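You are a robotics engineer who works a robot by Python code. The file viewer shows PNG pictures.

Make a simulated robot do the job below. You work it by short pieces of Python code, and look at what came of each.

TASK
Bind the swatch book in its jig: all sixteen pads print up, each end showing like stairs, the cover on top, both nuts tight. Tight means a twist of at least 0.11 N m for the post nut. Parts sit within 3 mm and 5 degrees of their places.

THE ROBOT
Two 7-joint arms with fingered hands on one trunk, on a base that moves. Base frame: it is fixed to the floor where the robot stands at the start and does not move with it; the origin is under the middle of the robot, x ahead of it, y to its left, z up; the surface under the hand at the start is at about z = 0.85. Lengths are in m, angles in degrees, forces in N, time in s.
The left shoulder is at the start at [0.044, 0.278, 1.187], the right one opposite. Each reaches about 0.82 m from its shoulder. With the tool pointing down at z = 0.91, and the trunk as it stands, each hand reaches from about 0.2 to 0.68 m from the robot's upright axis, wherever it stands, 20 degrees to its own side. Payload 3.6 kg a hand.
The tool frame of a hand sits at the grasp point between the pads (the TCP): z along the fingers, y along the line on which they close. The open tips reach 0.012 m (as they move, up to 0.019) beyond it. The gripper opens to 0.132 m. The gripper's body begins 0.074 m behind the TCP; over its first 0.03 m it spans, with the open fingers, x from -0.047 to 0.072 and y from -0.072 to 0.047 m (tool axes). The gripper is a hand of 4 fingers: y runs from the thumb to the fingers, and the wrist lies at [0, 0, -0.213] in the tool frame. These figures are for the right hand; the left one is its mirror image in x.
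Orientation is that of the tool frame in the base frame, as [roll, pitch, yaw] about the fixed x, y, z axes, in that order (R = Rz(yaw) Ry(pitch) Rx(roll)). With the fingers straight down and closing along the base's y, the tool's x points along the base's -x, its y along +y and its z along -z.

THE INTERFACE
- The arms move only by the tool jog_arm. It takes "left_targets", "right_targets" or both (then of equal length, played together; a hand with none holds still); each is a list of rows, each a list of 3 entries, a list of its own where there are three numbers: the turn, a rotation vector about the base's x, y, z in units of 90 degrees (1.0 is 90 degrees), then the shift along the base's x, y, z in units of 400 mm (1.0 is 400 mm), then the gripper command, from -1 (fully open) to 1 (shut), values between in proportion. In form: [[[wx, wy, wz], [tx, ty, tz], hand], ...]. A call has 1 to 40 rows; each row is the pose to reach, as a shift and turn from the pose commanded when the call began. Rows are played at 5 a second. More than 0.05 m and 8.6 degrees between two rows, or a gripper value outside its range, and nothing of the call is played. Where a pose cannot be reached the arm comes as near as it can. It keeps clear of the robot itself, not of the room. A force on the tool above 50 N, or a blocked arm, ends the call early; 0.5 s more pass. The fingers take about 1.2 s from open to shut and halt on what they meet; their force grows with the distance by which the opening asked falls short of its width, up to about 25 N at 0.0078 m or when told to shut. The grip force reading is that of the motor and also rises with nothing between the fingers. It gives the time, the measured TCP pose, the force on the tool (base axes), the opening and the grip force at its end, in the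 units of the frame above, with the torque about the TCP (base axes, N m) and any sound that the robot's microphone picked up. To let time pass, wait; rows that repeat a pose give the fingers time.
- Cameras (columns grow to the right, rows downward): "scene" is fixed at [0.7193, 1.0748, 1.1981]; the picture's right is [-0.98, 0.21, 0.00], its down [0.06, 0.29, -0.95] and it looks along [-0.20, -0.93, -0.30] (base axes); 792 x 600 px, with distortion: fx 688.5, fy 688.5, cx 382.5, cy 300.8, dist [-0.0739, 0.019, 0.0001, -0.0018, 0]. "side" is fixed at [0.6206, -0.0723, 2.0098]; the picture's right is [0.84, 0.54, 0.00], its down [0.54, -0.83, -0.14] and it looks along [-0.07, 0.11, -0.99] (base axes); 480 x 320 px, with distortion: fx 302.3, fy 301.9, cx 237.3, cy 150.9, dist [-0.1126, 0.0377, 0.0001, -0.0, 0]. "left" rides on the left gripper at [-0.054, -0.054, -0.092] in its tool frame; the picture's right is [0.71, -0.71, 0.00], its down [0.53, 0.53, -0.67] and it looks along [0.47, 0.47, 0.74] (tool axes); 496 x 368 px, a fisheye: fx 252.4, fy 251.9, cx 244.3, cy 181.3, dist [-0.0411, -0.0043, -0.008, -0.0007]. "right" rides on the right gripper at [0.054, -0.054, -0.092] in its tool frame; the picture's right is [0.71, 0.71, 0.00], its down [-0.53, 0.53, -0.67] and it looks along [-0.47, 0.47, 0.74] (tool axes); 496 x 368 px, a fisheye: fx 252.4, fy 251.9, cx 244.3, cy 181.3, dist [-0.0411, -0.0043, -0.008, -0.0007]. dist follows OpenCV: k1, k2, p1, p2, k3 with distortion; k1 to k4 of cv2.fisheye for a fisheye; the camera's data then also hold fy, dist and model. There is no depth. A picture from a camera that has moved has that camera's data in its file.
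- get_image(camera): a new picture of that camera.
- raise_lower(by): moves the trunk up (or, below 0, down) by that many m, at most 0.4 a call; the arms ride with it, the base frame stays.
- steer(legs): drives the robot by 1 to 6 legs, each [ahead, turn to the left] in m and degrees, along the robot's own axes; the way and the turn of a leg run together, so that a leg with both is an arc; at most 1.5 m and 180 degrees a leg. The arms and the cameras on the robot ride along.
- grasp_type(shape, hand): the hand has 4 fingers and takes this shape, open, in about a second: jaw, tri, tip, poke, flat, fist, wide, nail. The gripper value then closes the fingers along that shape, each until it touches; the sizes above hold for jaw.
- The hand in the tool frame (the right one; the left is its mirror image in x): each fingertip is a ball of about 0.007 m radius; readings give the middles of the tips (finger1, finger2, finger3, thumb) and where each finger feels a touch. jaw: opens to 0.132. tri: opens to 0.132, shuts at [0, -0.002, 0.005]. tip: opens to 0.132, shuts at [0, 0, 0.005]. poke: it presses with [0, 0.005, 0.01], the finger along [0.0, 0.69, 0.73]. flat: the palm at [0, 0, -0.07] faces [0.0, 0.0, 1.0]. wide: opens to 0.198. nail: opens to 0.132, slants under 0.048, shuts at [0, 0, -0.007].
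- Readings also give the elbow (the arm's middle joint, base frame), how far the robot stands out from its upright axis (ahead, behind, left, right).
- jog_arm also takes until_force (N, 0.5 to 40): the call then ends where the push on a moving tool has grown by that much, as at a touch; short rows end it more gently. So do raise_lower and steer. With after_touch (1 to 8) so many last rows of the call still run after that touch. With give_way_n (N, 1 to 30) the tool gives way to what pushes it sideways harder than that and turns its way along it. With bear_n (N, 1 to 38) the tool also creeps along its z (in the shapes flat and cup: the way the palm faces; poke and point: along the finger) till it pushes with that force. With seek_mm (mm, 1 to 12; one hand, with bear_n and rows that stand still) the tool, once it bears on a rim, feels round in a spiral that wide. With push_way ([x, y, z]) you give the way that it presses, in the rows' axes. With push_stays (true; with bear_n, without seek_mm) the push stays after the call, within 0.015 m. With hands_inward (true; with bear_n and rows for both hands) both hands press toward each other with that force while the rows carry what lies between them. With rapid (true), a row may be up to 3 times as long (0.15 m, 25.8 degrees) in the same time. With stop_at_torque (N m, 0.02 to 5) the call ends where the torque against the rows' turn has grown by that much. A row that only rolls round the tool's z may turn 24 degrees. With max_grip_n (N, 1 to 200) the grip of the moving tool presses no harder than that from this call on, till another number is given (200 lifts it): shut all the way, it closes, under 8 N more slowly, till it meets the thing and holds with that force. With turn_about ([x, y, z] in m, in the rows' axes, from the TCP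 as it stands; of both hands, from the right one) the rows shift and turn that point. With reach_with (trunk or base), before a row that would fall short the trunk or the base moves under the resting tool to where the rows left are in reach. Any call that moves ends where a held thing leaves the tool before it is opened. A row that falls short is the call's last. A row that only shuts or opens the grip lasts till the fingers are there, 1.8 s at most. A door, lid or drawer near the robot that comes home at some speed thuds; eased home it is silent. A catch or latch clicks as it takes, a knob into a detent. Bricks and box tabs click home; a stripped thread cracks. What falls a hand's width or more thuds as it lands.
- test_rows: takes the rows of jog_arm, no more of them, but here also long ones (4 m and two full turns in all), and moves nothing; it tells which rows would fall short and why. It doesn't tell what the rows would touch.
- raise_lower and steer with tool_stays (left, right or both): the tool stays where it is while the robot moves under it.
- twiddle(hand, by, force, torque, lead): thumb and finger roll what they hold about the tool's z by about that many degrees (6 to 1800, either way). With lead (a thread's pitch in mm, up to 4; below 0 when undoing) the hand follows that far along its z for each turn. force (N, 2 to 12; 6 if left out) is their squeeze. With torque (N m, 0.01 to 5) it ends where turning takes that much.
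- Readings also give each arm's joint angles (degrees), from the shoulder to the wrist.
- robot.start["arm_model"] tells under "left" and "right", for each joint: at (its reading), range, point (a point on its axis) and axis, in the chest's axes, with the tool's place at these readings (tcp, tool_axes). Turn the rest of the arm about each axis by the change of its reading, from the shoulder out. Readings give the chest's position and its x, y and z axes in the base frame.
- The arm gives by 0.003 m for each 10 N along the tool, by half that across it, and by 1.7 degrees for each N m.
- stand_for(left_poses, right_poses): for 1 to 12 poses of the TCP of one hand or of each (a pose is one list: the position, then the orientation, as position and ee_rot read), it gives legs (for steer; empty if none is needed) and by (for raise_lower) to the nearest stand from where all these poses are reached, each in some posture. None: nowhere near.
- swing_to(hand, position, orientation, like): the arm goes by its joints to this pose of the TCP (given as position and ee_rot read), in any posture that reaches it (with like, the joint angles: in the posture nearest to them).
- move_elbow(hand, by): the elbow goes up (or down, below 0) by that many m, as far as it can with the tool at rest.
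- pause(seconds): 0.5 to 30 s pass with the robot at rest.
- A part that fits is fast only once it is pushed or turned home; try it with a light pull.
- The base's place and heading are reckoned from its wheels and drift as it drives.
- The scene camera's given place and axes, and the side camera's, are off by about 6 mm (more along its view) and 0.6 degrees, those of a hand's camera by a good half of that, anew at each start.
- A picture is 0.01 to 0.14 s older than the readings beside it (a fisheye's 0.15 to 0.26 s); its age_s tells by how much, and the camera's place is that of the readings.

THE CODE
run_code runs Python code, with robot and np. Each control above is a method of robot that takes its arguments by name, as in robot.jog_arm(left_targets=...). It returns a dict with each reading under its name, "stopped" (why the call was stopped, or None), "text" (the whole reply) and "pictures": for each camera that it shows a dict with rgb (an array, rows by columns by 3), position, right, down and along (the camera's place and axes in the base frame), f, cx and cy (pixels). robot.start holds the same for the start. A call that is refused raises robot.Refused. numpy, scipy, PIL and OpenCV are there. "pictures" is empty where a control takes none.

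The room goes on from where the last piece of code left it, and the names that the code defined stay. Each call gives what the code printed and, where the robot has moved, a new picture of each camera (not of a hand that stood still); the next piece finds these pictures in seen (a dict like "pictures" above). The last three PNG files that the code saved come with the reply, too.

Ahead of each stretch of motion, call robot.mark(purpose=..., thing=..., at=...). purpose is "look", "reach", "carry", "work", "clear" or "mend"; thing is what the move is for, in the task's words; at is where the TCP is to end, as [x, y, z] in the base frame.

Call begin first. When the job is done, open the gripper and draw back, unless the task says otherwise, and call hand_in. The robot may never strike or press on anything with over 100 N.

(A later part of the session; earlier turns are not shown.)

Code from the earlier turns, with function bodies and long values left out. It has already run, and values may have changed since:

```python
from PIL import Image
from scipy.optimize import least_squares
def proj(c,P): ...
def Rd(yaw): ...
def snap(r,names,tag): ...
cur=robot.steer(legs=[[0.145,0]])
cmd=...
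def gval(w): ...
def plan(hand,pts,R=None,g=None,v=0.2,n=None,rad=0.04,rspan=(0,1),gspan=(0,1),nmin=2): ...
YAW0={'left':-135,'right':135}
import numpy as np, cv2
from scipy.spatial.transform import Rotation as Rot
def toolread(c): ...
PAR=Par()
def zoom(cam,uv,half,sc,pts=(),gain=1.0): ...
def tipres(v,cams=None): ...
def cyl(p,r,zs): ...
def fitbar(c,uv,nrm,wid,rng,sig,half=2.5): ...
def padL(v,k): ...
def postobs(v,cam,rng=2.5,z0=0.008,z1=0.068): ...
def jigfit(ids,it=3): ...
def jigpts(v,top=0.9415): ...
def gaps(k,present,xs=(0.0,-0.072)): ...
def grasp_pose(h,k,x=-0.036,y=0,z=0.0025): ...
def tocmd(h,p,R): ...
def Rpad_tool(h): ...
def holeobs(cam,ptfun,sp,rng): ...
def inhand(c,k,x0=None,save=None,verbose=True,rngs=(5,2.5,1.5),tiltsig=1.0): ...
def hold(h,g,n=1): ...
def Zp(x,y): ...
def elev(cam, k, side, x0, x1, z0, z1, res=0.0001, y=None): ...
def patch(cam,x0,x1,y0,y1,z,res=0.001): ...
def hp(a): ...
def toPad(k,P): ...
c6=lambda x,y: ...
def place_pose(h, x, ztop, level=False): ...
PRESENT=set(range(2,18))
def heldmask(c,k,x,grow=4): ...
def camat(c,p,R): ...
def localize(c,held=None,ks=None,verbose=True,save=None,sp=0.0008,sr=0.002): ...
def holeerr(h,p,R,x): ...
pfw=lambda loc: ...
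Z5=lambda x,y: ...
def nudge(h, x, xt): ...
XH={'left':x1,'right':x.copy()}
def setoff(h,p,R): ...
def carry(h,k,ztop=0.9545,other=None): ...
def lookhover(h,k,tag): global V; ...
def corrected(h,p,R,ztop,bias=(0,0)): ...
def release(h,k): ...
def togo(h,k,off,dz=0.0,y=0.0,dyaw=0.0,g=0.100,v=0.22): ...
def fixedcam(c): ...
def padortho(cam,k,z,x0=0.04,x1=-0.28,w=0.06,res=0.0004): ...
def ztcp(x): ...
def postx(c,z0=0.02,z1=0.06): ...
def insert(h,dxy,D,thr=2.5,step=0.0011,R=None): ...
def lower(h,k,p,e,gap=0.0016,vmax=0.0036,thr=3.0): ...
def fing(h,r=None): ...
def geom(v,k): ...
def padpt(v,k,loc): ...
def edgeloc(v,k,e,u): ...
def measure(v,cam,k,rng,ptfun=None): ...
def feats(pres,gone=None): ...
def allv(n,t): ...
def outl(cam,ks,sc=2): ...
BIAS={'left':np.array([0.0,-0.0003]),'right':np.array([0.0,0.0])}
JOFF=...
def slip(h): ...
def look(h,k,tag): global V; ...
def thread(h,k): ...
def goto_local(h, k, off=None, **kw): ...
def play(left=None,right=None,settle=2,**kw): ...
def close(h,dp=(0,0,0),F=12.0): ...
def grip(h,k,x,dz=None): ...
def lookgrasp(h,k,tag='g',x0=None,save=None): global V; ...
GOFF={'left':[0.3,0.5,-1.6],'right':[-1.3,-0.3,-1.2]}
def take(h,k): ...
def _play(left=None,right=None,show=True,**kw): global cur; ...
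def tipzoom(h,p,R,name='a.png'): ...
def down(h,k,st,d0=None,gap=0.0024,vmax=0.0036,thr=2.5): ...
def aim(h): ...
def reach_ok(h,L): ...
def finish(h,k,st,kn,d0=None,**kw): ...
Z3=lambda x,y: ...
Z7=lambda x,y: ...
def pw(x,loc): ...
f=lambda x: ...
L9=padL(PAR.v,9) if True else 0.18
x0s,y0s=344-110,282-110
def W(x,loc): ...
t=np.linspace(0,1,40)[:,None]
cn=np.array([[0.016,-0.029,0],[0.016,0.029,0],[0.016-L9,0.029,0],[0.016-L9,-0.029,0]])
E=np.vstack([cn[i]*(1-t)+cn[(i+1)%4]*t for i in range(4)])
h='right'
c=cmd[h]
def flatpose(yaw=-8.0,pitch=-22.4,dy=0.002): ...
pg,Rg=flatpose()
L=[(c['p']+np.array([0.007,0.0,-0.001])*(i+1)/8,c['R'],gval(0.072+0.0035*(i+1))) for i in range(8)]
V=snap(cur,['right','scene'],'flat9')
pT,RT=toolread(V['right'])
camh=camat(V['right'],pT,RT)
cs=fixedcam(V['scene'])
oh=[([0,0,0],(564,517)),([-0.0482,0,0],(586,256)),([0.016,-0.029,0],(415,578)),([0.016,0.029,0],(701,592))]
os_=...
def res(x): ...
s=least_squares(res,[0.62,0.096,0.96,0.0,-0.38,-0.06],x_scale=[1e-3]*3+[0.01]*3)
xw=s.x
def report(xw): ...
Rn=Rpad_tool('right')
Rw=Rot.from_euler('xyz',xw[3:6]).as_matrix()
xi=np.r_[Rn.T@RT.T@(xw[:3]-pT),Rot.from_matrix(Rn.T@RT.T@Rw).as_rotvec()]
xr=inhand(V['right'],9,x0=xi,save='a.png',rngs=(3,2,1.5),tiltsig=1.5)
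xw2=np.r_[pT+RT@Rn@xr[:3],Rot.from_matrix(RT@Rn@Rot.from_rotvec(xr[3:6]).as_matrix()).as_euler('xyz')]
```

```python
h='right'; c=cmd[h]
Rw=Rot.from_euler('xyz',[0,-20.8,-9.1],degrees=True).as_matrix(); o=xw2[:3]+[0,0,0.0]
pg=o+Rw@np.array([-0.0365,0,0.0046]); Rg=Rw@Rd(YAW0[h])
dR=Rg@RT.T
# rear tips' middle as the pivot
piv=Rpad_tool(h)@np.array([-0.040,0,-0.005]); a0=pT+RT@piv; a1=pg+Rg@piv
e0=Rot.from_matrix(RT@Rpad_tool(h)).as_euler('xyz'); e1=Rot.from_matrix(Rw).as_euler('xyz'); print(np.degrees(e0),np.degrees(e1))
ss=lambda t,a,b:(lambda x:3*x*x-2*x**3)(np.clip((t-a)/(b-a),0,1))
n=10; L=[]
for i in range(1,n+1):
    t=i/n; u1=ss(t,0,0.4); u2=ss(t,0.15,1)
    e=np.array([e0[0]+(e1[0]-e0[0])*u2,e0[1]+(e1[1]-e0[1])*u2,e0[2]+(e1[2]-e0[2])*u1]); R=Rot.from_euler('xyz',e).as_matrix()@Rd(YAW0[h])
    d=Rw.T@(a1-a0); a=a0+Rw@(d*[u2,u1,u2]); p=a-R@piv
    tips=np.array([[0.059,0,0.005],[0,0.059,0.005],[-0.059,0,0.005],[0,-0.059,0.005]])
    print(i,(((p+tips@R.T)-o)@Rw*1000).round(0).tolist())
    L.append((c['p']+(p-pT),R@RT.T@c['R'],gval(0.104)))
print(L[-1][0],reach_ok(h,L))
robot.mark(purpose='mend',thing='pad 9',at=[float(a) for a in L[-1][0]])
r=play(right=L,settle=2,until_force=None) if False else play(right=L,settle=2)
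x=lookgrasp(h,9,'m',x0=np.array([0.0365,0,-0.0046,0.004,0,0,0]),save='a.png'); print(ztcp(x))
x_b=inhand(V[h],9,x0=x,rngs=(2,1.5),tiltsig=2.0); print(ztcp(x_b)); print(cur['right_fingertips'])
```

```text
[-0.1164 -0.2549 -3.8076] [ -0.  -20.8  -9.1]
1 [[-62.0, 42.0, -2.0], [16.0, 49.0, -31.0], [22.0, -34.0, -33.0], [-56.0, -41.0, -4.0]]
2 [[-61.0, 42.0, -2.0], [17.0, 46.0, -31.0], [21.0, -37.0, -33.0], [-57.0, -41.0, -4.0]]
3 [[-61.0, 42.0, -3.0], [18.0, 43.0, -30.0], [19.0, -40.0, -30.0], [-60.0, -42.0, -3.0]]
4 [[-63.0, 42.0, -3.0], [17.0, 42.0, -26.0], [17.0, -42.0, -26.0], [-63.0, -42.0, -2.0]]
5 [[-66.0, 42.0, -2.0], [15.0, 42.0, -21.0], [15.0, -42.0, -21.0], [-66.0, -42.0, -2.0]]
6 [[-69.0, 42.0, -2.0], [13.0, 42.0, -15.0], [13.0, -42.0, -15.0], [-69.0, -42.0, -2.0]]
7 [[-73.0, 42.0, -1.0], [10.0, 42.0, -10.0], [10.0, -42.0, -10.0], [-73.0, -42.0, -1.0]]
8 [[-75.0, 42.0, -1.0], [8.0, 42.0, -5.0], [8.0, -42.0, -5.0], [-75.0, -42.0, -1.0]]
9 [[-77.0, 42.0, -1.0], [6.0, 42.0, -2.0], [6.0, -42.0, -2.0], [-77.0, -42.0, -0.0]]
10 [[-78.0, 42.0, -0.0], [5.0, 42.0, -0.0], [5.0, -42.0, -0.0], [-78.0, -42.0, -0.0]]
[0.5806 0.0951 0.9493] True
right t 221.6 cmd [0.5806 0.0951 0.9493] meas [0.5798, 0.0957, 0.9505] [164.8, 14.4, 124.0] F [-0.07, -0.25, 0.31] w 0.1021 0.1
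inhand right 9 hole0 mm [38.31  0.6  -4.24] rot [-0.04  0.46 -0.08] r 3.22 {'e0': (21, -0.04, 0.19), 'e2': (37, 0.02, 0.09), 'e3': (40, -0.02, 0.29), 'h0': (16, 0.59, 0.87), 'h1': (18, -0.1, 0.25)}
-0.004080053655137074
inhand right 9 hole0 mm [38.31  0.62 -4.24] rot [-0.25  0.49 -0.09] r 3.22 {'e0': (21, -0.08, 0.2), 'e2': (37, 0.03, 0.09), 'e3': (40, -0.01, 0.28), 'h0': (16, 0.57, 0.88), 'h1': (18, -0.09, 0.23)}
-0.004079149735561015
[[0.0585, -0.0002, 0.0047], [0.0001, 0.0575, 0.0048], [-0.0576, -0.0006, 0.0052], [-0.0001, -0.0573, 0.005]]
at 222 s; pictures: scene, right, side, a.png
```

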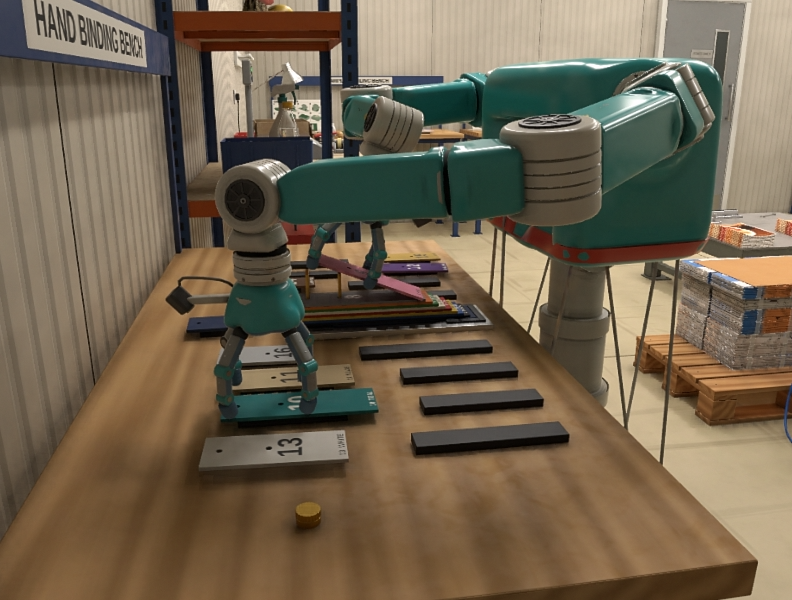

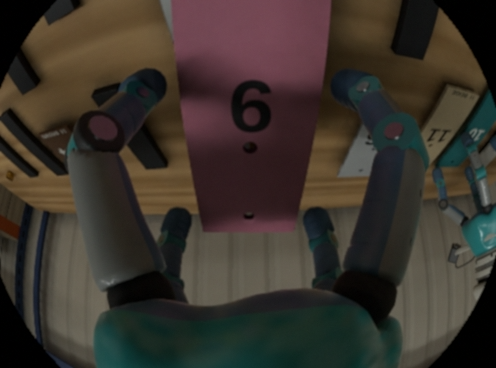

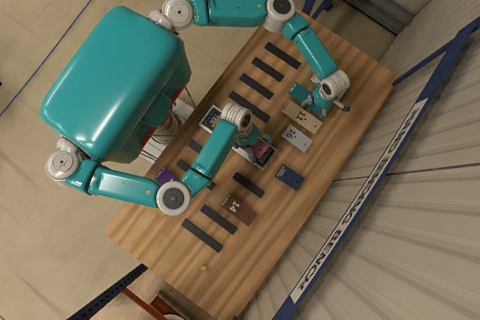

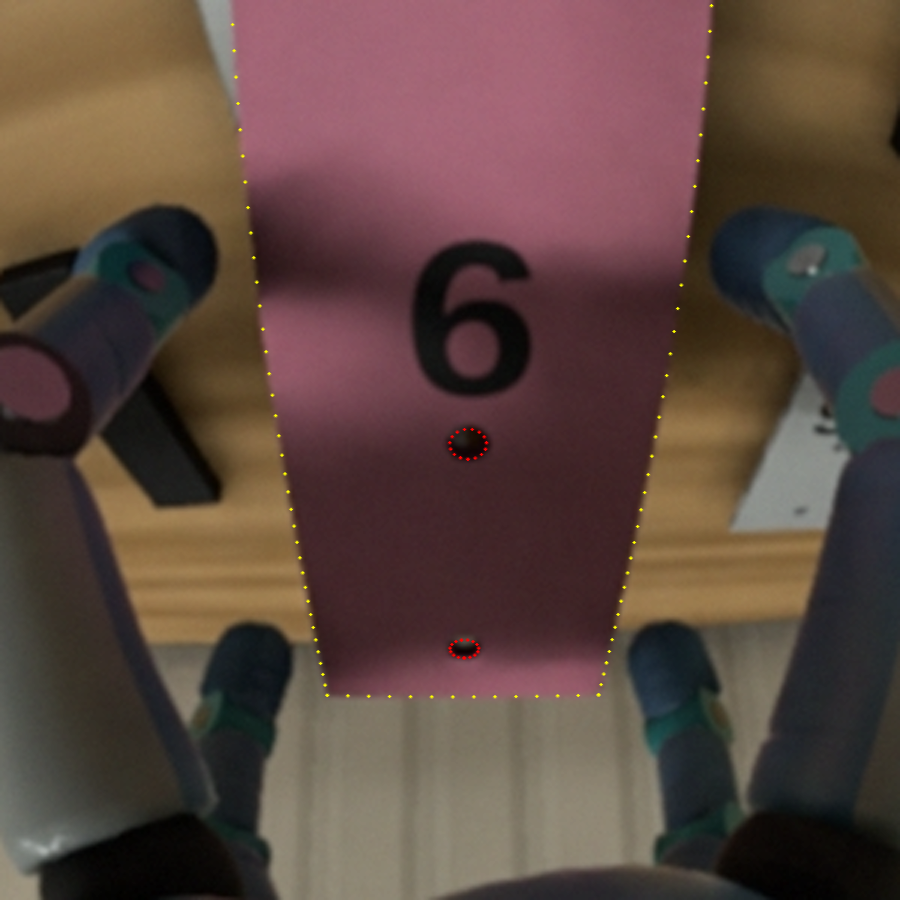

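```python
h='right'; c=cmd[h]; Rp=c['R']@Rpad_tool(h)
dp=Rp@np.array([0.0018,0.0005,0.0006])
robot.mark(purpose='mend',thing='pad 9',at=[float(a) for a in c['p']+dp])
r=play(right=[(c['p']+dp,c['R'],gval(0.096))],settle=2)
x=lookgrasp(h,9,'m',x0=np.array([0.0365,0,-0.0046,0.0,0.005,0,0])); print(ztcp(x))
if -0.0053<ztcp(x)<-0.0041 and abs(x[1])<0.002:
    xg=grip(h,9,x,dz=0); print(None if xg is None else ztcp(xg)); print(cur['right_touch'],cur['right_fingertips'])
```

```text
right t 222.7 cmd [0.5821 0.0953 0.9505] meas [0.5805, 0.0958, 0.951] [164.8, 14.4, 124.0] F [-0.03, -0.06, 0.02] w 0.0934 0.1
inhand right 9 hole0 mm [37.    0.23 -5.15] rot [-0.21  0.61 -0.02] r 3.31 {'e0': (21, 0.02, 0.12), 'e2': (37, -0.02, 0.17), 'e3': (40, -0.02, 0.26), 'h0': (15, 0.49, 1.24), 'h1': (20, -0.05, 0.12)}
-0.004950144887939294
right t 224.0 cmd [0.5821 0.0953 0.9505] meas [0.5805, 0.0958, 0.9509] [164.8, 14.4, 124.0] F [-0.1, 0.08, -0.32] w 0.0801 12.1
 touch z [5.4, 4.9, 4.9, 5.1]
inhand right 9 hole0 mm [36.87 -0.11 -4.96] rot [0.07 0.74 0.16] r 3.25 {'e0': (21, 0.05, 0.12), 'e2': (36, 0.01, 0.14), 'e3': (38, -0.03, 0.34), 'h0': (14, 0.76, 1.24), 'h1': (20, -0.05, 0.15)}
grip ok
-0.004718110541788137
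[[0.0429, -0.0036, 0.0054], [-0.0026, 0.044, 0.0049], [-0.0443, 0.0033, 0.0049], [0.0032, -0.0448, 0.0051]] [[0.0456, -0.0006, 0.0048], [0.0004, 0.046, 0.0051], [-0.047, -0.0001, 0.0049], [0.0002, -0.0466, 0.0039]]
at 224 s; pictures: scene, right, side
```

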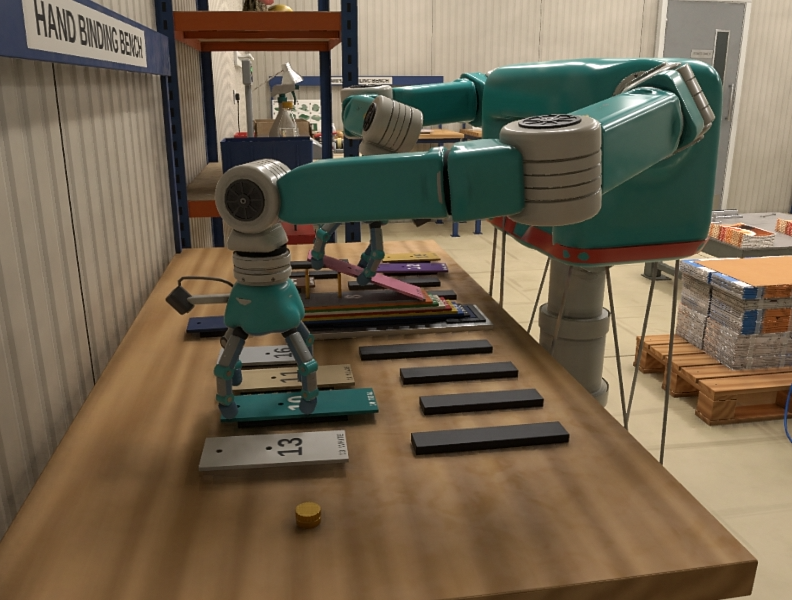

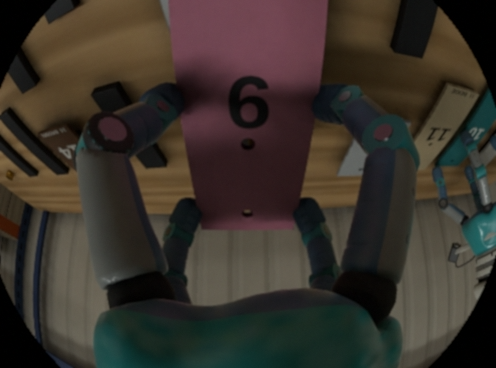

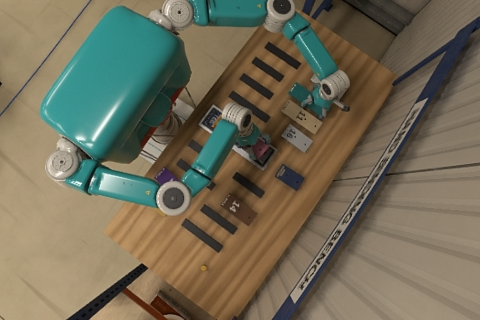

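```python
_carry=carry
def carry(h,k,ztop=0.9545,other=None):
    p,R=place_pose(h,XH[h],ztop); pc,Rc=tocmd(h,p,R); p0=cmd[h]['p']
    robot.mark(purpose='carry',thing='pad %d'%k,at=[float(a) for a in pc])
    L=plan(h,[p0+[0,0,0.011],pc+[0,0,0.005],pc],Rc,n=9,rad=[0.006,0.004],rspan=(0.15,0.9))
    r=play(**{h:L}); fing(h); return r
print(JOFF['right'])
st=thread('right',9)
carry=_carry
```

```text
[array([-0.002 ,  0.0017, -0.0012]), array([0.    , 0.    , 0.0009])]
right t 226.7 cmd [0.5971 0.0949 0.9576] meas [0.5962, 0.0964, 0.9567] [179.8, -0.2, 131.4] F [0.1, -0.02, -0.48] w 0.0801 11.8
 touch z [4.9, 4.9, 5.1, 4.6]
loc right [0.5951 0.0959 0.9569] [179.78  -0.16 131.54] vs reading [-0.73 -0.58  0.38] [ 0.01 -0.06  0.07] n 167 med 0.15 sd [0.3  0.24 0.2 ]
holes minus posts mm [[-0.04, -0.56], [-0.05, -0.69]] top z [0.952  0.9526]
 print moved px [-0.05 -0.19] 0.792
 posts x 0.98
right t 229.8 cmd [0.5977 0.0956 0.9461] meas [0.5975, 0.0954, 0.9463] [179.8, -0.2, 131.4] F [-0.13, 0.3, -0.08] w 0.0801 11.9
loc right [0.5966 0.0964 0.9461] [179.81  -0.17 131.54] vs reading [-1.16  0.06 -0.37] [-0.03 -0.01  0.09] n 165 med 0.13 sd [0.29 0.24 0.2 ]
holes minus posts mm [[1.43, -0.06], [1.43, -0.19]] top z [0.9412 0.9418]
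 print moved px [ 0.07 -0.28] 0.794
 posts x 0.83
at 230 s; pictures: scene, right, side, a.png
```

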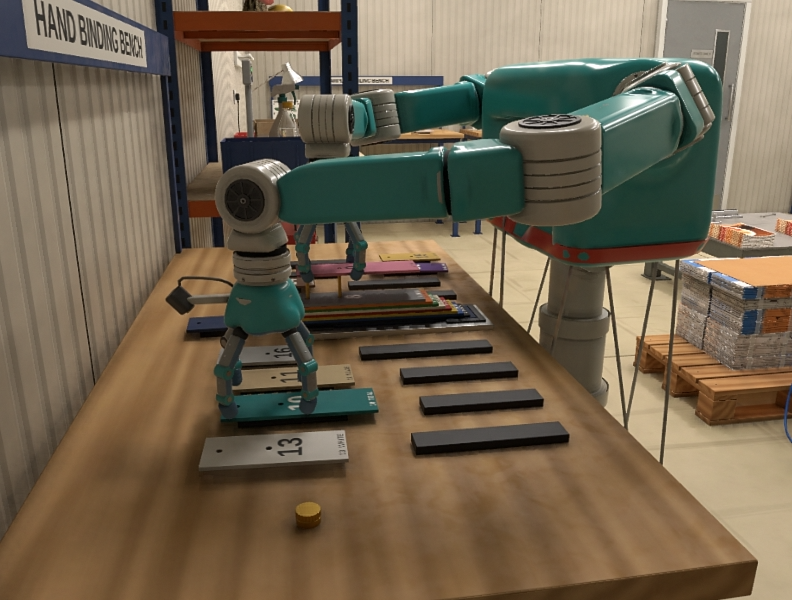

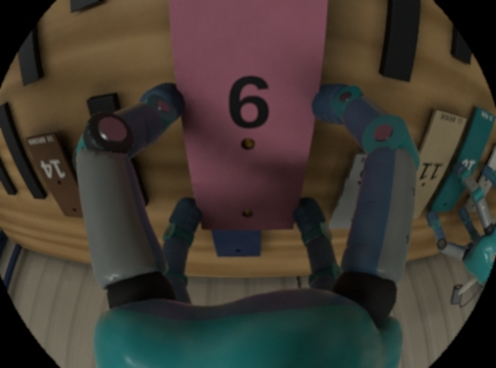

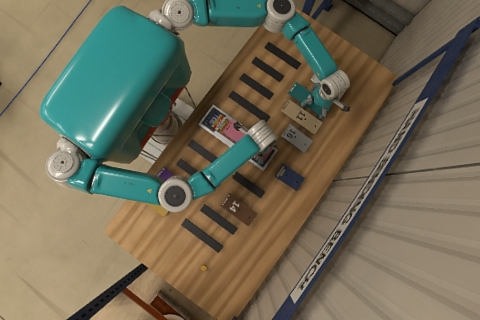

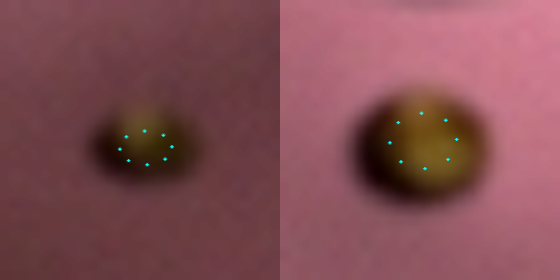

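```python
print(BIAS,GOFF,JOFF,aim('right'),PRESENT)
for k in range(9,18): print(k,PAR.v['pad',k][:2].round(4),np.degrees(PAR.v['pad',k][2]).round(1),round(padL(PAR.v,k),4))
```

```text
{'left': array([-0.0005, -0.0002]), 'right': array([0.    , 0.0002])} {'left': [0.3, 0.5, np.float64(-1.8337742675789301)], 'right': [-2.0, 1.0, -2.0]} {'left': [array([ 0.0001, -0.0004, -0.0015]), array([0.    , 0.    , 0.0011])], 'right': [array([-0.002 ,  0.0013, -0.0009]), array([0.    , 0.    , 0.0009])]} [0.0005 0.0002] {10, 11, 12, 13, 14, 15, 16, 17}
9 [ 0.5049 -0.0234] -3.5 0.1802
10 [0.7403 0.3739] -3.9 0.1703
11 [0.744  0.2992] -3.1 0.1605
12 [ 0.4655 -0.198 ] -10.4 0.1506
13 [0.7582 0.471 ] -4.8 0.1408
14 [ 0.7152 -0.1333] -4.0 0.131
15 [ 0.4312 -0.2743] -4.9 0.1211
16 [0.7481 0.2156] -5.0 0.1113
17 [0.7966 0.0745] -1.5 0.0969
at 230 s; pictures: none, as the robot has not moved
```

```python
v=PAR.v
pres=set(PRESENT)
for k in range(10,18):
    print(k,gaps(k,pres)); pres.discard(k)
robot.mark(purpose='carry',thing='pad 9',at=[0.597,0.0958,0.906])
ok,s2=down('right',9,st,d0=(-0.5,0.2)); print(ok)
```

```text
10 [(np.float64(40.2), 13), (np.float64(16.4), 11), (np.float64(41.4), 13), (np.float64(17.3), 11)]
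11 [(np.float64(83.0), 16), (np.float64(25.0), 16), (np.float64(80.6), 16), (np.float64(22.7), 16)]
12 [(np.float64(80.2), 15), (np.float64(22.9), 15), (np.float64(85.7), 15), (np.float64(28.0), 15)]
13 [(99, None), (99, None), (99, None), (99, None)]
14 [(99, None), (99, None), (99, None), (99, None)]
15 [(99, None), (99, None), (99, None), (99, None)]
16 [(99, None), (np.float64(81.8), 17), (99, None), (np.float64(97.2), 17)]
17 [(99, None), (99, None), (99, None), (99, None)]
right t 232.2 cmd [0.5972 0.0958 0.9432] meas [0.5973, 0.0975, 0.9429] [179.8, -0.1, 131.4] F [0.2, 0.2, 0.9] w 0.0798 12.2
STOPPED stopped in row 10 (right hand): the force on the tool changed by as much as
 touch z [4.8, 5.1, 4.9, 4.0]
loc right [0.5959 0.0977 0.9423] [179.81  -0.14 131.56] vs reading [-1.21  0.03  0.04] [-0.   -0.02  0.09] n 160 med 0.14 sd [0.33 0.25 0.26]
holes minus posts mm [[0.69, 1.23], [0.69, 1.09]] top z [0.9374 0.938 ]
 print moved px [ 0.17 -0.26] 0.793
 gap mm 38.2 off [-1.4  1.9 -0.9]
right t 234.0 cmd [0.5971 0.0949 0.9422] meas [0.5964, 0.096, 0.9419] [179.8, -0.2, 131.4] F [0.5, 2.3, 1.7] w 0.0797 11.7
STOPPED stopped in row 6 (right hand): the force on the tool changed by as much as 
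 touch z [5.2, 5.2, 4.8, 4.4]
loc right [0.5952 0.096  0.9422] [179.76  -0.15 131.5 ] vs reading [-0.15  0.76  0.43] [-0.03 -0.03  0.09] n 169 med 0.13 sd [0.28 0.23 0.22]
holes minus posts mm [[0.02, -0.51], [0.02, -0.6]] top z [0.9372 0.9378]
 print moved px [ 0.32 -0.05] 0.792
 gap mm 38.0 off [-1.9  1.1 -0. ]
right t 235.4 cmd [0.5975 0.0956 0.9428] meas [0.5981, 0.0965, 0.9425] [179.7, -0.2, 131.5] F [0.3, 0.5, -0.3] w 0.0797 11.6
STOPPED stopped in row 4 (right hand): the force on the tool changed by as much as 
 touch z [4.9, 4.9, 5.2, 5.5]
loc right [0.5963 0.0962 0.9419] [179.82  -0.16 131.55] vs reading [-0.94 -0.66 -0.5 ] [-0.08 -0.01  0.08] n 159 med 0.13 sd [0.32 0.24 0.26]
holes minus posts mm [[1.11, -0.33], [1.1, -0.47]] top z [0.937  0.9376]
 print moved px [ 0.25 -0.26] 0.792
 gap mm 37.8 off [-1.3  0.5 -0.9]
right t 239.9 cmd [0.597  0.0962 0.9074] meas [0.5972, 0.0958, 0.9068] [179.7, -0.2, 131.5] F [0.0, 0.0, 0.0] w 0.0797 12.0
 touch z [5.1, 5.3, 5.5, 4.6]
loc right [0.596  0.0963 0.9069] [179.8   -0.16 131.57] vs reading [-0.51  0.32  0.04] [-0.02  0.    0.09] n 230 med 0.29 sd [0.3  0.14 0.14]
holes minus posts mm [[0.8, -0.19], [0.79, -0.33]] top z [0.9019 0.9025]
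 print moved px [ 0.37 -0.31] 0.801
 gap mm 2.7 off [-1.   0.1 -0.5]
True
at 240 s; pictures: scene, right, side
```

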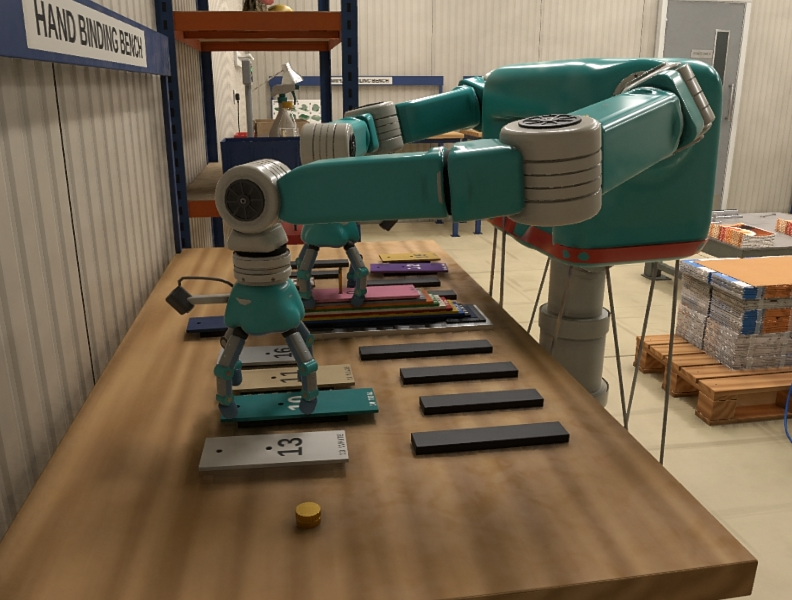

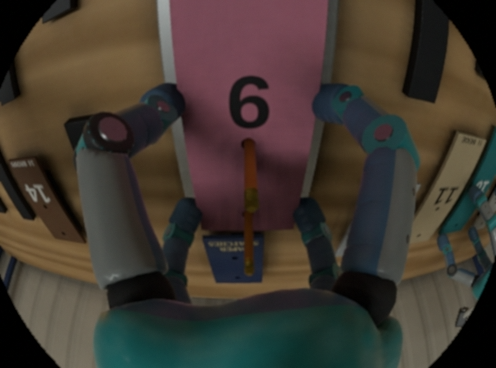

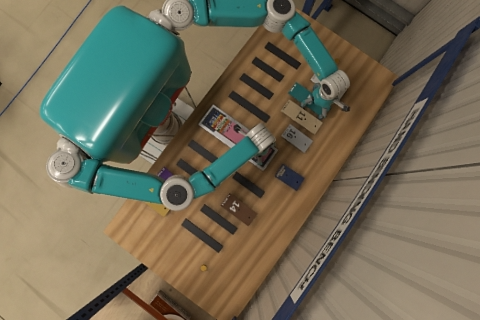

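```python
x=lookgrasp('left',10,'p'); xt=np.array([0.036,-0.0012,-0.0045,0,0,0]); pn,Rn_=nudge('left',x,xt); c=cmd['left']
print(pn-c['p'],np.degrees(Rot.from_matrix(Rn_@c['R'].T).as_rotvec()))
pn[:2]=c['p'][:2]+0.6*(pn[:2]-c['p'][:2])
release('right',9)
L=togo('right',12,GOFF['right'])
if reach_ok('right',L):
    Ll=plan('left',[np.r_[pn[:2],c['p'][2]-0.004],pn],Rn_,n=6,rad=0.002,rspan=(0,0.4))
    Ll=hold('left',c['g'],len(L)-6)+Ll
    play(left=Ll,right=L)
    x=lookgrasp('left',10,save='a.png'); print(ztcp(x))
    xr=lookgrasp('right',12,save='b.png'); print(ztcp(xr))
```

```text
inhand left 10 hole0 mm [ 35.12  -0.39 -20.89] rot [ 0.65 -0.19 -0.12] r 2.99 {'e0': (31, -0.05, 0.08), 'e1': (5, -0.2, 0.09), 'e2': (40, -0.02, 0.21), 'e3': (48, 0.13, 0.16), 'h0': (20, -0.04, 0.3), 'h1': (20, 0.04, 0.16)}
[-0.0008  0.0009 -0.0164] [-0.      0.     -0.1208]
right t 241.4 cmd [0.597  0.0962 0.9074] meas [0.5972, 0.0959, 0.9069] [179.7, -0.2, 131.5] F [0.03, -0.25, -0.16] w 0.0999 0.0
left t 245.9 cmd [0.7037 0.3774 0.8685] meas [0.7042, 0.3766, 0.8678] [-179.7, 0.0, -138.9] F [0.08, 0.1, -0.05] w 0.0952 0.0
right t 245.9 cmd [ 0.4321 -0.1925  0.8691] meas [0.4312, -0.1912, 0.8669] [179.9, -0.1, 124.6] F [0.14, -0.04, -0.28] w 0.1 0.1
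inhand left 10 hole0 mm [36.12 -1.65 -3.72] rot [ 0.61 -0.26 -0.11] r 3.08 {'e0': (35, -0.01, 0.16), 'e1': (5, -0.18, 0.62), 'e2': (36, -0.0, 0.19), 'e3': (35, 0.19, 0.34), 'h0': (20, -0.08, 0.13), 'h1': (20, 0.06, 0.15)}
-0.0037974351562324337
inhand right 12 hole0 mm [36.91  0.52 -5.04] rot [ 0.21  0.09 -0.18] r 3.06 {'e0': (21, 0.07, 0.13), 'e2': (40, -0.07, 0.17), 'e3': (40, 0.03, 0.08), 'h0': (20, -0.09, 0.28), 'h1': (20, 0.04, 0.25)}
-0.005009041254725758
at 246 s; pictures: scene, right, left, side, a.png, b.png
```

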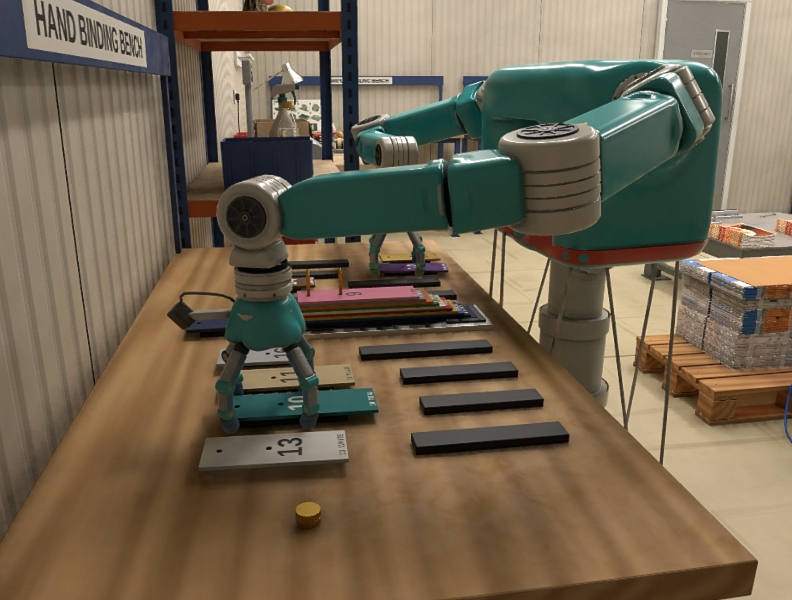

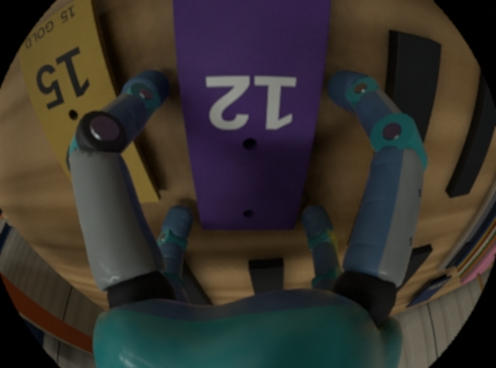

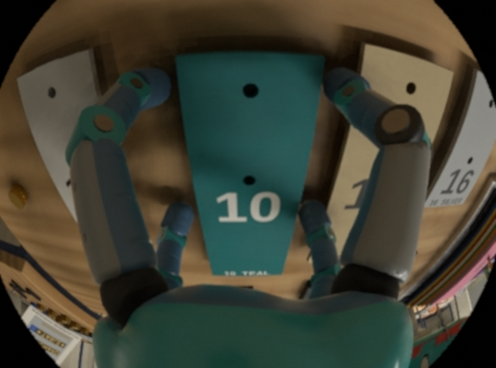

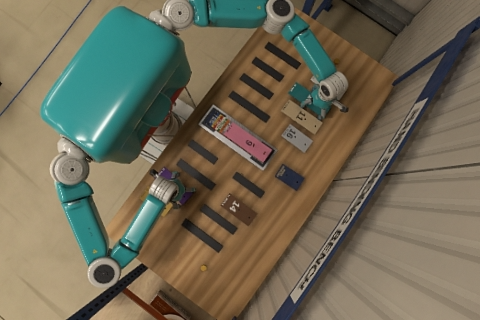

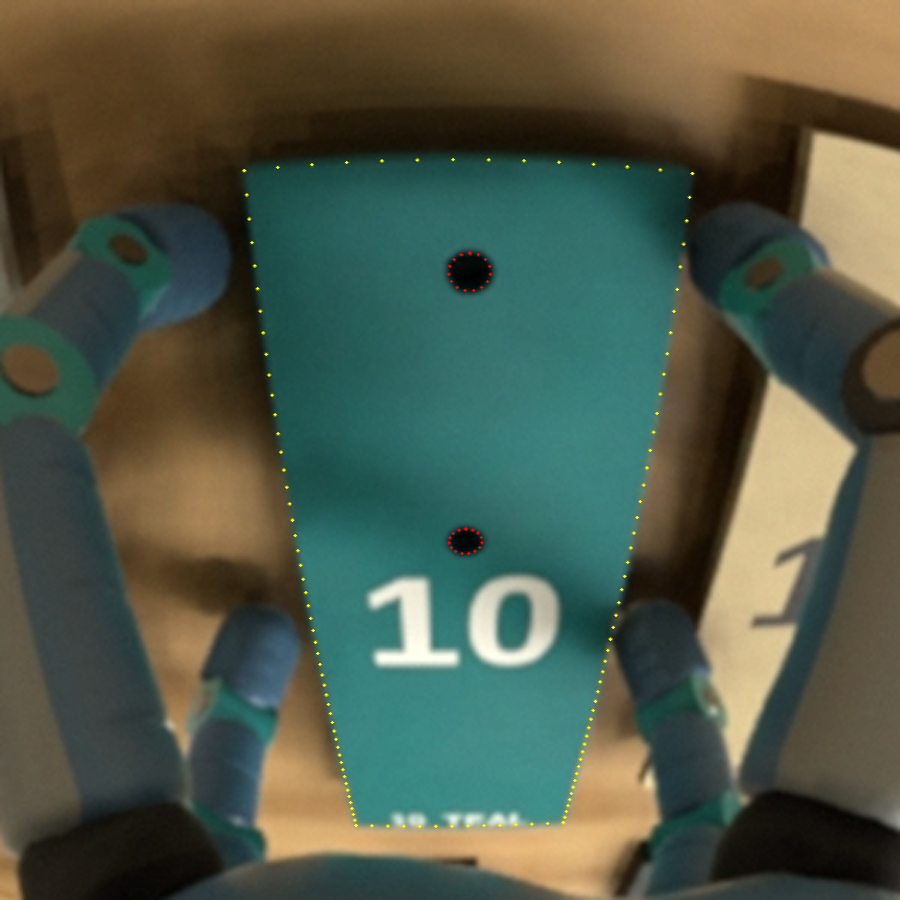

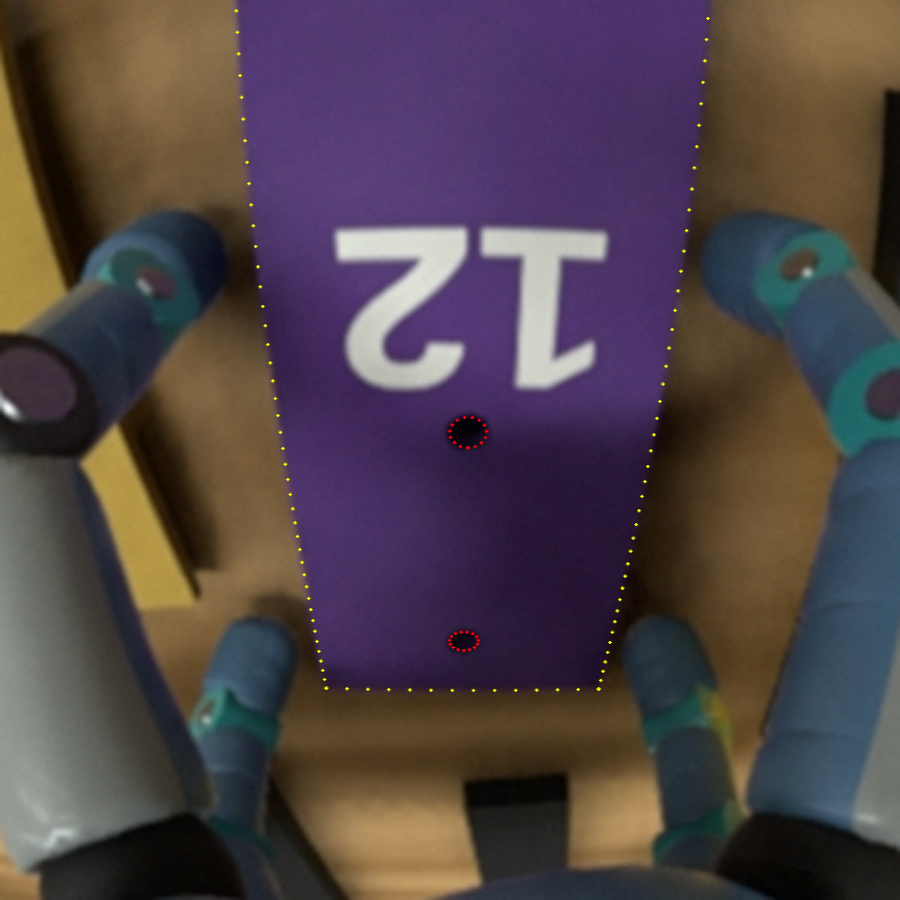

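```python
def take(h,k,x=None):
    robot.mark(purpose='reach',thing='pad %d'%k if k<17 else 'cover',at=[float(a) for a in cmd[h]['p']])
    if x is None: x=lookgrasp(h,k)
    if abs(x[1])>0.003 or abs(x[5])>0.04 or abs(x[0]-0.036)>0.004: print('OFF PLACE'); return None
    GOFF[h][2]=0.5*GOFF[h][2]+0.5*(0.8625-ztcp(x)-cmd[h]['p'][2])*1000
    for it in range(2):
        if -0.0053<ztcp(x)<-0.0041: break
        c=cmd[h]; dz=ztcp(x)+0.0046; Rp=c['R']@Rpad_tool(h); w=0.091 if it==0 and abs(x[1])<0.002 and abs(dz)<0.002 else None
        dp=Rp@np.array([0.4*(x[0]-0.036),0.5*x[1],dz])
        play(**{h:[(c['p']+dp,c['R'],gval(w) if w else c['g'])]}); x=lookgrasp(h,k,'g',x0=x-np.r_[Rp.T@dp,0,0,0,0]); print(' top',round(ztcp(x)*1000,2))
    if not -0.0055<ztcp(x)<-0.0039: print('NOT CLOSED'); return None
    xg=grip(h,k,x,dz=0)
    if xg is None or ztcp(xg)>-0.0037: print('HOLD'); return None
    return thread(h,k)
st=take('left',10,x)
```

```text
left t 247.0 cmd [0.7036 0.3766 0.8693] meas [0.7041, 0.3771, 0.8691] [-179.7, 0.0, -138.9] F [0.06, 0.3, 0.19] w 0.0913 0.1
inhand left 10 hole0 mm [35.7  -0.44 -5.95] rot [ 0.86 -0.2  -0.06] r 3.03 {'e0': (35, 0.02, 0.12), 'e1': (7, -0.22, 0.4), 'e2': (33, 0.01, 0.23), 'e3': (38, 0.13, 0.29), 'h0': (20, -0.07, 0.13), 'h1': (20, 0.04, 0.13)}
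 top -6.01
left t 247.7 cmd [0.7035 0.3764 0.8679] meas [0.7042, 0.3757, 0.8677] [-179.7, 0.0, -138.9] F [0.01, 0.08, 0.26] w 0.0918 0.1
inhand left 10 hole0 mm [35.    0.51 -4.75] rot [ 1.1  -0.27 -0.03] r 3.03 {'e0': (35, -0.03, 0.16), 'e1': (5, -0.18, 0.49), 'e2': (31, 0.05, 0.22), 'e3': (39, 0.12, 0.27), 'h0': (20, -0.08, 0.1), 'h1': (20, 0.08, 0.15)}
 top -4.83
left t 248.9 cmd [0.7035 0.3764 0.8679] meas [0.7041, 0.3759, 0.8674] [-179.7, 0.0, -138.9] F [0.11, 0.09, 0.21] w 0.0797 12.1
 touch z [5.3, 4.8, 4.7, 5.3]
inhand left 10 hole0 mm [36.06 -0.57 -4.25] rot [ 0.51 -0.29 -0.41] r 3.03 {'e0': (36, -0.08, 0.21), 'e1': (7, -0.17, 0.4), 'e2': (32, 0.05, 0.26), 'e3': (35, 0.23, 0.28), 'h0': (20, -0.12, 0.22), 'h1': (20, 0.06, 0.18)}
grip ok
left t 252.6 cmd [0.5959 0.0971 0.9572] meas [0.596, 0.0948, 0.9581] [-179.6, -0.3, -137.9] F [-0.01, 0.1, -0.58] w 0.0797 12.2
 touch z [4.6, 5.3, 5.1, 6.0]
loc left [0.5963 0.0956 0.9561] [-179.6    -0.23 -137.94] vs reading [ 0.12  0.   -0.46] [-0.04  0.03 -0.01] n 192 med 0.23 sd [0.26 0.19 0.16]
holes minus posts mm [[0.27, -1.04], [0.26, -1.12]] top z [0.952  0.9516]
 print moved px [ 0.22 -0.29] 0.997
 posts x -0.74
left t 255.7 cmd [0.5949 0.0978 0.9458] meas [0.5946, 0.0968, 0.9454] [-179.6, -0.3, -137.9] F [-0.37, 0.32, -0.09] w 0.0797 11.7
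loc left [0.5954 0.0963 0.9453] [-179.62   -0.25 -137.94] vs reading [ 0.69 -0.34  0.37] [-0.01  0.06 -0.06] n 195 med 0.25 sd [0.26 0.18 0.15]
holes minus posts mm [[-0.62, -0.34], [-0.62, -0.42]] top z [0.9411 0.9408]
 print moved px [ 0.24 -0.16] 0.997
 posts x -0.74
at 256 s; pictures: scene, left, side, a.png
```

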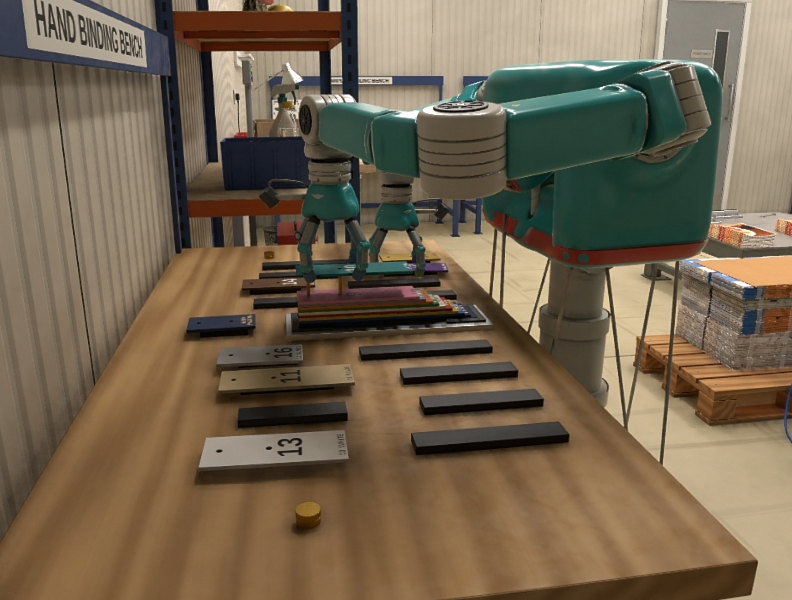

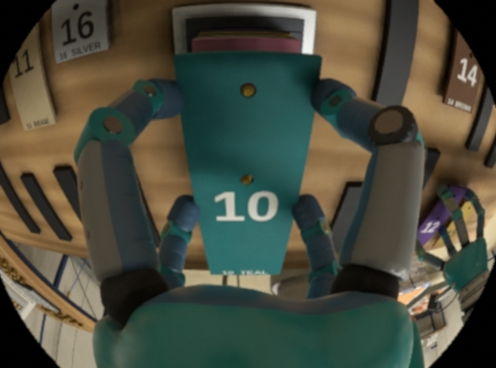

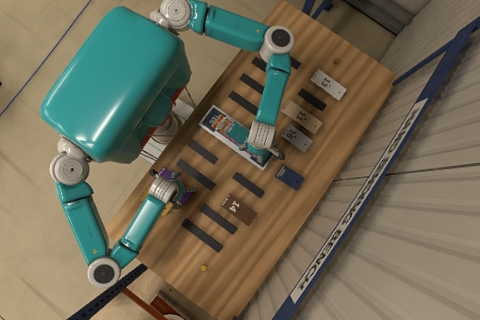

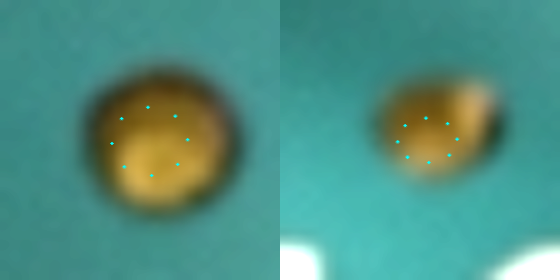

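```python
robot.mark(purpose='carry',thing='pad 10',at=[0.595,0.0975,0.910])
GOFF['left'][2]=-1.5
ok,s2=finish('left',10,st,11,d0=(-0.25,0.0))
st=take('left',11) if ok else None
```

```text
left t 261.0 cmd [0.5946 0.0978 0.9103] meas [0.5962, 0.0966, 0.9109] [-179.6, -0.3, -137.9] F [0.5, -0.2, 1.8] w 0.0796 11.7
 touch z [5.3, 5.3, 5.2, 5.0]
loc left [0.5953 0.0969 0.9093] [-179.65   -0.3  -137.95] vs reading [-0.48 -0.58 -0.63] [-0.04  0.09 -0.  ] n 222 med 0.27 sd [0.19 0.12 0.13]
holes minus posts mm [[-0.66, 0.27], [-0.66, 0.19]] top z [0.9051 0.9048]
 print moved px [ 0.84 -0.36] 0.86
 gap mm 1.9 off [ 0.7 -0.9 -1. ]
left t 262.7 cmd [0.5946 0.0978 0.9103] meas [0.5961, 0.0968, 0.9099] [-179.6, -0.3, -137.9] F [0.23, -0.05, 0.24] w 0.0999 0.2
left t 265.8 cmd [0.7077 0.3007 0.8686] meas [0.7079, 0.3012, 0.8678] [-179.9, -0.1, -138.0] F [0.64, -0.22, -0.48] w 0.0999 0.1
inhand left 11 hole0 mm [35.13 -0.61 -4.85] rot [ 0.22 -0.32 -0.46] r 3.06 {'e0': (35, 0.03, 0.23), 'e1': (5, -0.08, 0.17), 'e2': (33, -0.08, 0.11), 'e3': (35, -0.04, 0.12), 'h0': (20, -0.09, 0.17), 'h1': (20, 0.17, 0.26)}
left t 267.6 cmd [0.7077 0.3007 0.8686] meas [0.7079, 0.3012, 0.8679] [-179.9, -0.1, -138.0] F [0.09, -0.04, 0.08] w 0.0804 11.8
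 touch z [4.4, 4.6, 4.9, 5.7]
inhand left 11 hole0 mm [36.18 -0.84 -4.75] rot [ 0.5  -0.21 -0.45] r 3.04 {'e0': (34, 0.07, 0.08), 'e1': (5, -0.1, 0.1), 'e2': (29, -0.08, 0.14), 'e3': (32, -0.02, 0.2), 'h0': (20, -0.07, 0.12), 'h1': (20, 0.24, 0.25)}
grip ok
left t 270.7 cmd [0.5956 0.0979 0.9575] meas [0.5963, 0.0949, 0.9565] [-179.9, 0.0, -137.9] F [-0.17, 0.0, -0.49] w 0.0803 12.2
 touch z [5.3, 4.4, 5.0, 4.8]
loc left [0.5964 0.0958 0.9565] [-179.91   -0.06 -137.91] vs reading [-0.08  0.4   0.27] [-0.03  0.06  0.05] n 169 med 0.31 sd [0.29 0.2  0.19]
holes minus posts mm [[0.48, -1.08], [0.48, -1.15]] top z [0.9518 0.9516]
 print moved px [ 0.1  -0.22] 0.997
 posts x -0.3
left t 273.8 cmd [0.5945 0.0986 0.9463] meas [0.5956, 0.0974, 0.9446] [-179.9, 0.0, -138.1] F [0.36, -0.07, -0.42] w 0.0803 12.1
loc left [0.5952 0.0981 0.9446] [-179.91   -0.05 -137.99] vs reading [-0.6  -0.04  0.06] [-0.02  0.08  0.03] n 173 med 0.29 sd [0.28 0.19 0.17]
holes minus posts mm [[-0.72, 1.17], [-0.72, 1.17]] top z [0.9399 0.9397]
 print moved px [ 0.09 -0.22] 0.998
 posts x 0.3
at 274 s; pictures: scene, side, a.png
```

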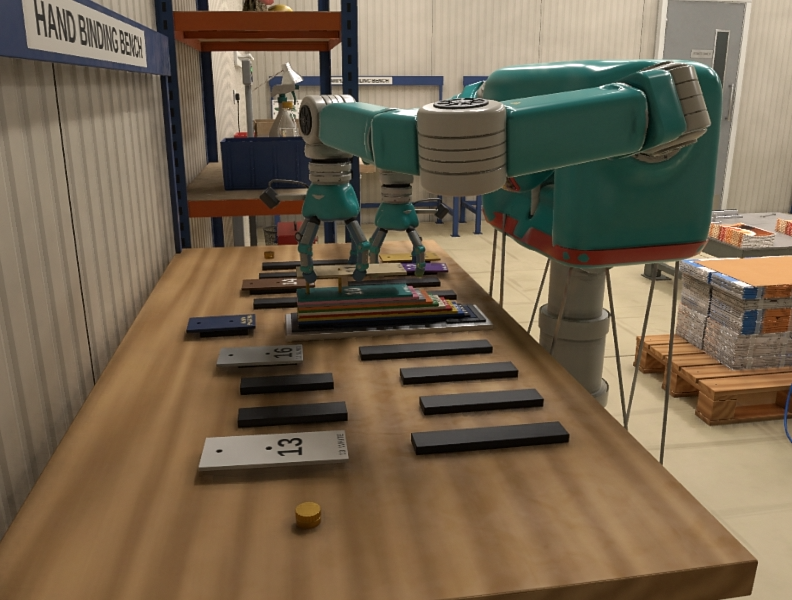

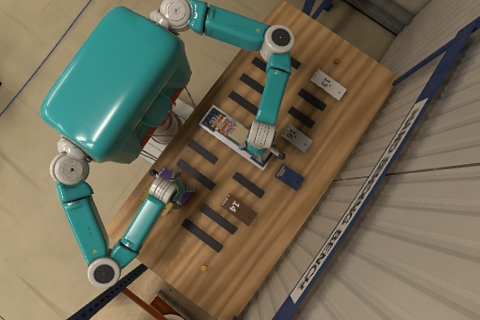

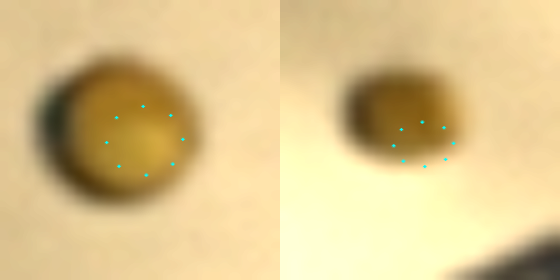

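```python
robot.mark(purpose='carry',thing='pad 11',at=[0.595,0.0978,0.914])
ok,s2=finish('left',11,st,13,d0=(0.15,-0.85))
st=take('right',12) if ok else None
```

```text
left t 276.1 cmd [0.5946 0.0978 0.9451] meas [0.5951, 0.0959, 0.9448] [-179.9, 0.0, -138.1] F [0.9, 0.6, 0.4] w 0.0803 12.5
STOPPED stopped in row 9 (left hand): the force on the tool changed by as much as w
 touch z [5.1, 4.8, 4.5, 5.1]
loc left [0.5954 0.0965 0.9428] [-179.93   -0.07 -138.03] vs reading [ 0.29 -0.02 -0.21] [-0.06  0.06  0.02] n 181 med 0.32 sd [0.26 0.18 0.17]
holes minus posts mm [[-0.47, -0.48], [-0.46, -0.45]] top z [0.9381 0.9379]
 print moved px [ 0.17 -0.08] 0.997
 gap mm 30.9 off [ 0.8 -1.3 -2.3]
left t 280.6 cmd [0.5946 0.098  0.9166] meas [0.5953, 0.0955, 0.9156] [-179.9, 0.0, -138.1] F [-0.4, -0.2, 0.1] w 0.0795 12.1
 touch z [5.1, 5.1, 5.4, 5.5]
loc left [0.5956 0.0967 0.9143] [-179.93   -0.12 -138.05] vs reading [0.73 0.11 0.08] [-0.1   0.13 -0.  ] n 207 med 0.3 sd [0.19 0.14 0.14]
holes minus posts mm [[-0.27, -0.26], [-0.27, -0.21]] top z [0.9096 0.9094]
 print moved px [-0.03 -0.23] 0.697
 gap mm 2.4 off [ 1.  -1.3 -2.3]
left t 282.4 cmd [0.5946 0.098  0.9166] meas [0.5953, 0.0957, 0.9157] [-179.9, 0.0, -138.1] F [0.16, -0.08, -0.04] w 0.0996 0.0
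left t 286.5 cmd [0.7221 0.4735 0.8685] meas [0.7231, 0.4718, 0.8673] [-179.7, 0.0, -139.8] F [0.07, 0.21, -0.33] w 0.0996 0.1
inhand right 12 hole0 mm [36.92  0.54 -5.17] rot [ 0.13  0.1  -0.17] r 3.06 {'e0': (21, 0.09, 0.13), 'e2': (40, -0.07, 0.2), 'e3': (40, 0.01, 0.1), 'h0': (20, 0.01, 0.14), 'h1': (20, -0.02, 0.28)}
right t 288.3 cmd [ 0.4321 -0.1925  0.8691] meas [0.4313, -0.1913, 0.8668] [179.9, -0.1, 124.6] F [-0.03, 0.02, 0.12] w 0.0803 12.2
 touch z [5.5, 5.4, 4.5, 5.3]
inhand right 12 hole0 mm [36.44 -0.12 -4.75] rot [0.22 0.04 0.28] r 3.07 {'e0': (21, 0.1, 0.12), 'e2': (36, -0.05, 0.21), 'e3': (38, 0.0, 0.13), 'h0': (20, -0.05, 0.14), 'h1': (20, 0.06, 0.26)}
grip ok
right t 292.2 cmd [0.5976 0.0953 0.9572] meas [0.5958, 0.0961, 0.9564] [-180.0, -0.2, 131.2] F [-0.02, 0.14, -0.31] w 0.0801 12.4
 touch z [4.6, 5.2, 5.4, 5.0]
loc right [0.5952 0.0961 0.9556] [179.98  -0.21 131.28] vs reading [ 0.04  0.51 -0.78] [ 0.03 -0.01  0.08] n 115 med 0.09 sd [0.3  0.26 0.22]
holes minus posts mm [[-0.46, -0.6], [-0.46, -0.6]] top z [0.9507 0.9509]
 print moved px [0.08 0.42] 0.996
 posts x 0.75
right t 295.1 cmd [0.5983 0.096  0.947 ] meas [0.5974, 0.0975, 0.9459] [-180.0, -0.2, 131.2] F [-0.16, -0.04, 0.02] w 0.0801 12.0
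loc right [0.5967 0.0967 0.9457] [-179.99   -0.19  131.27] vs reading [-0.88 -0.74 -0.37] [-0.01 -0.02  0.1 ] n 115 med 0.12 sd [0.31 0.26 0.23]
holes minus posts mm [[1.1, 0.02], [1.1, 0.03]] top z [0.9408 0.941 ]
 print moved px [0.08 0.43] 0.995
 posts x 0.75
at 295 s; pictures: scene, right, left, side, a.png
```

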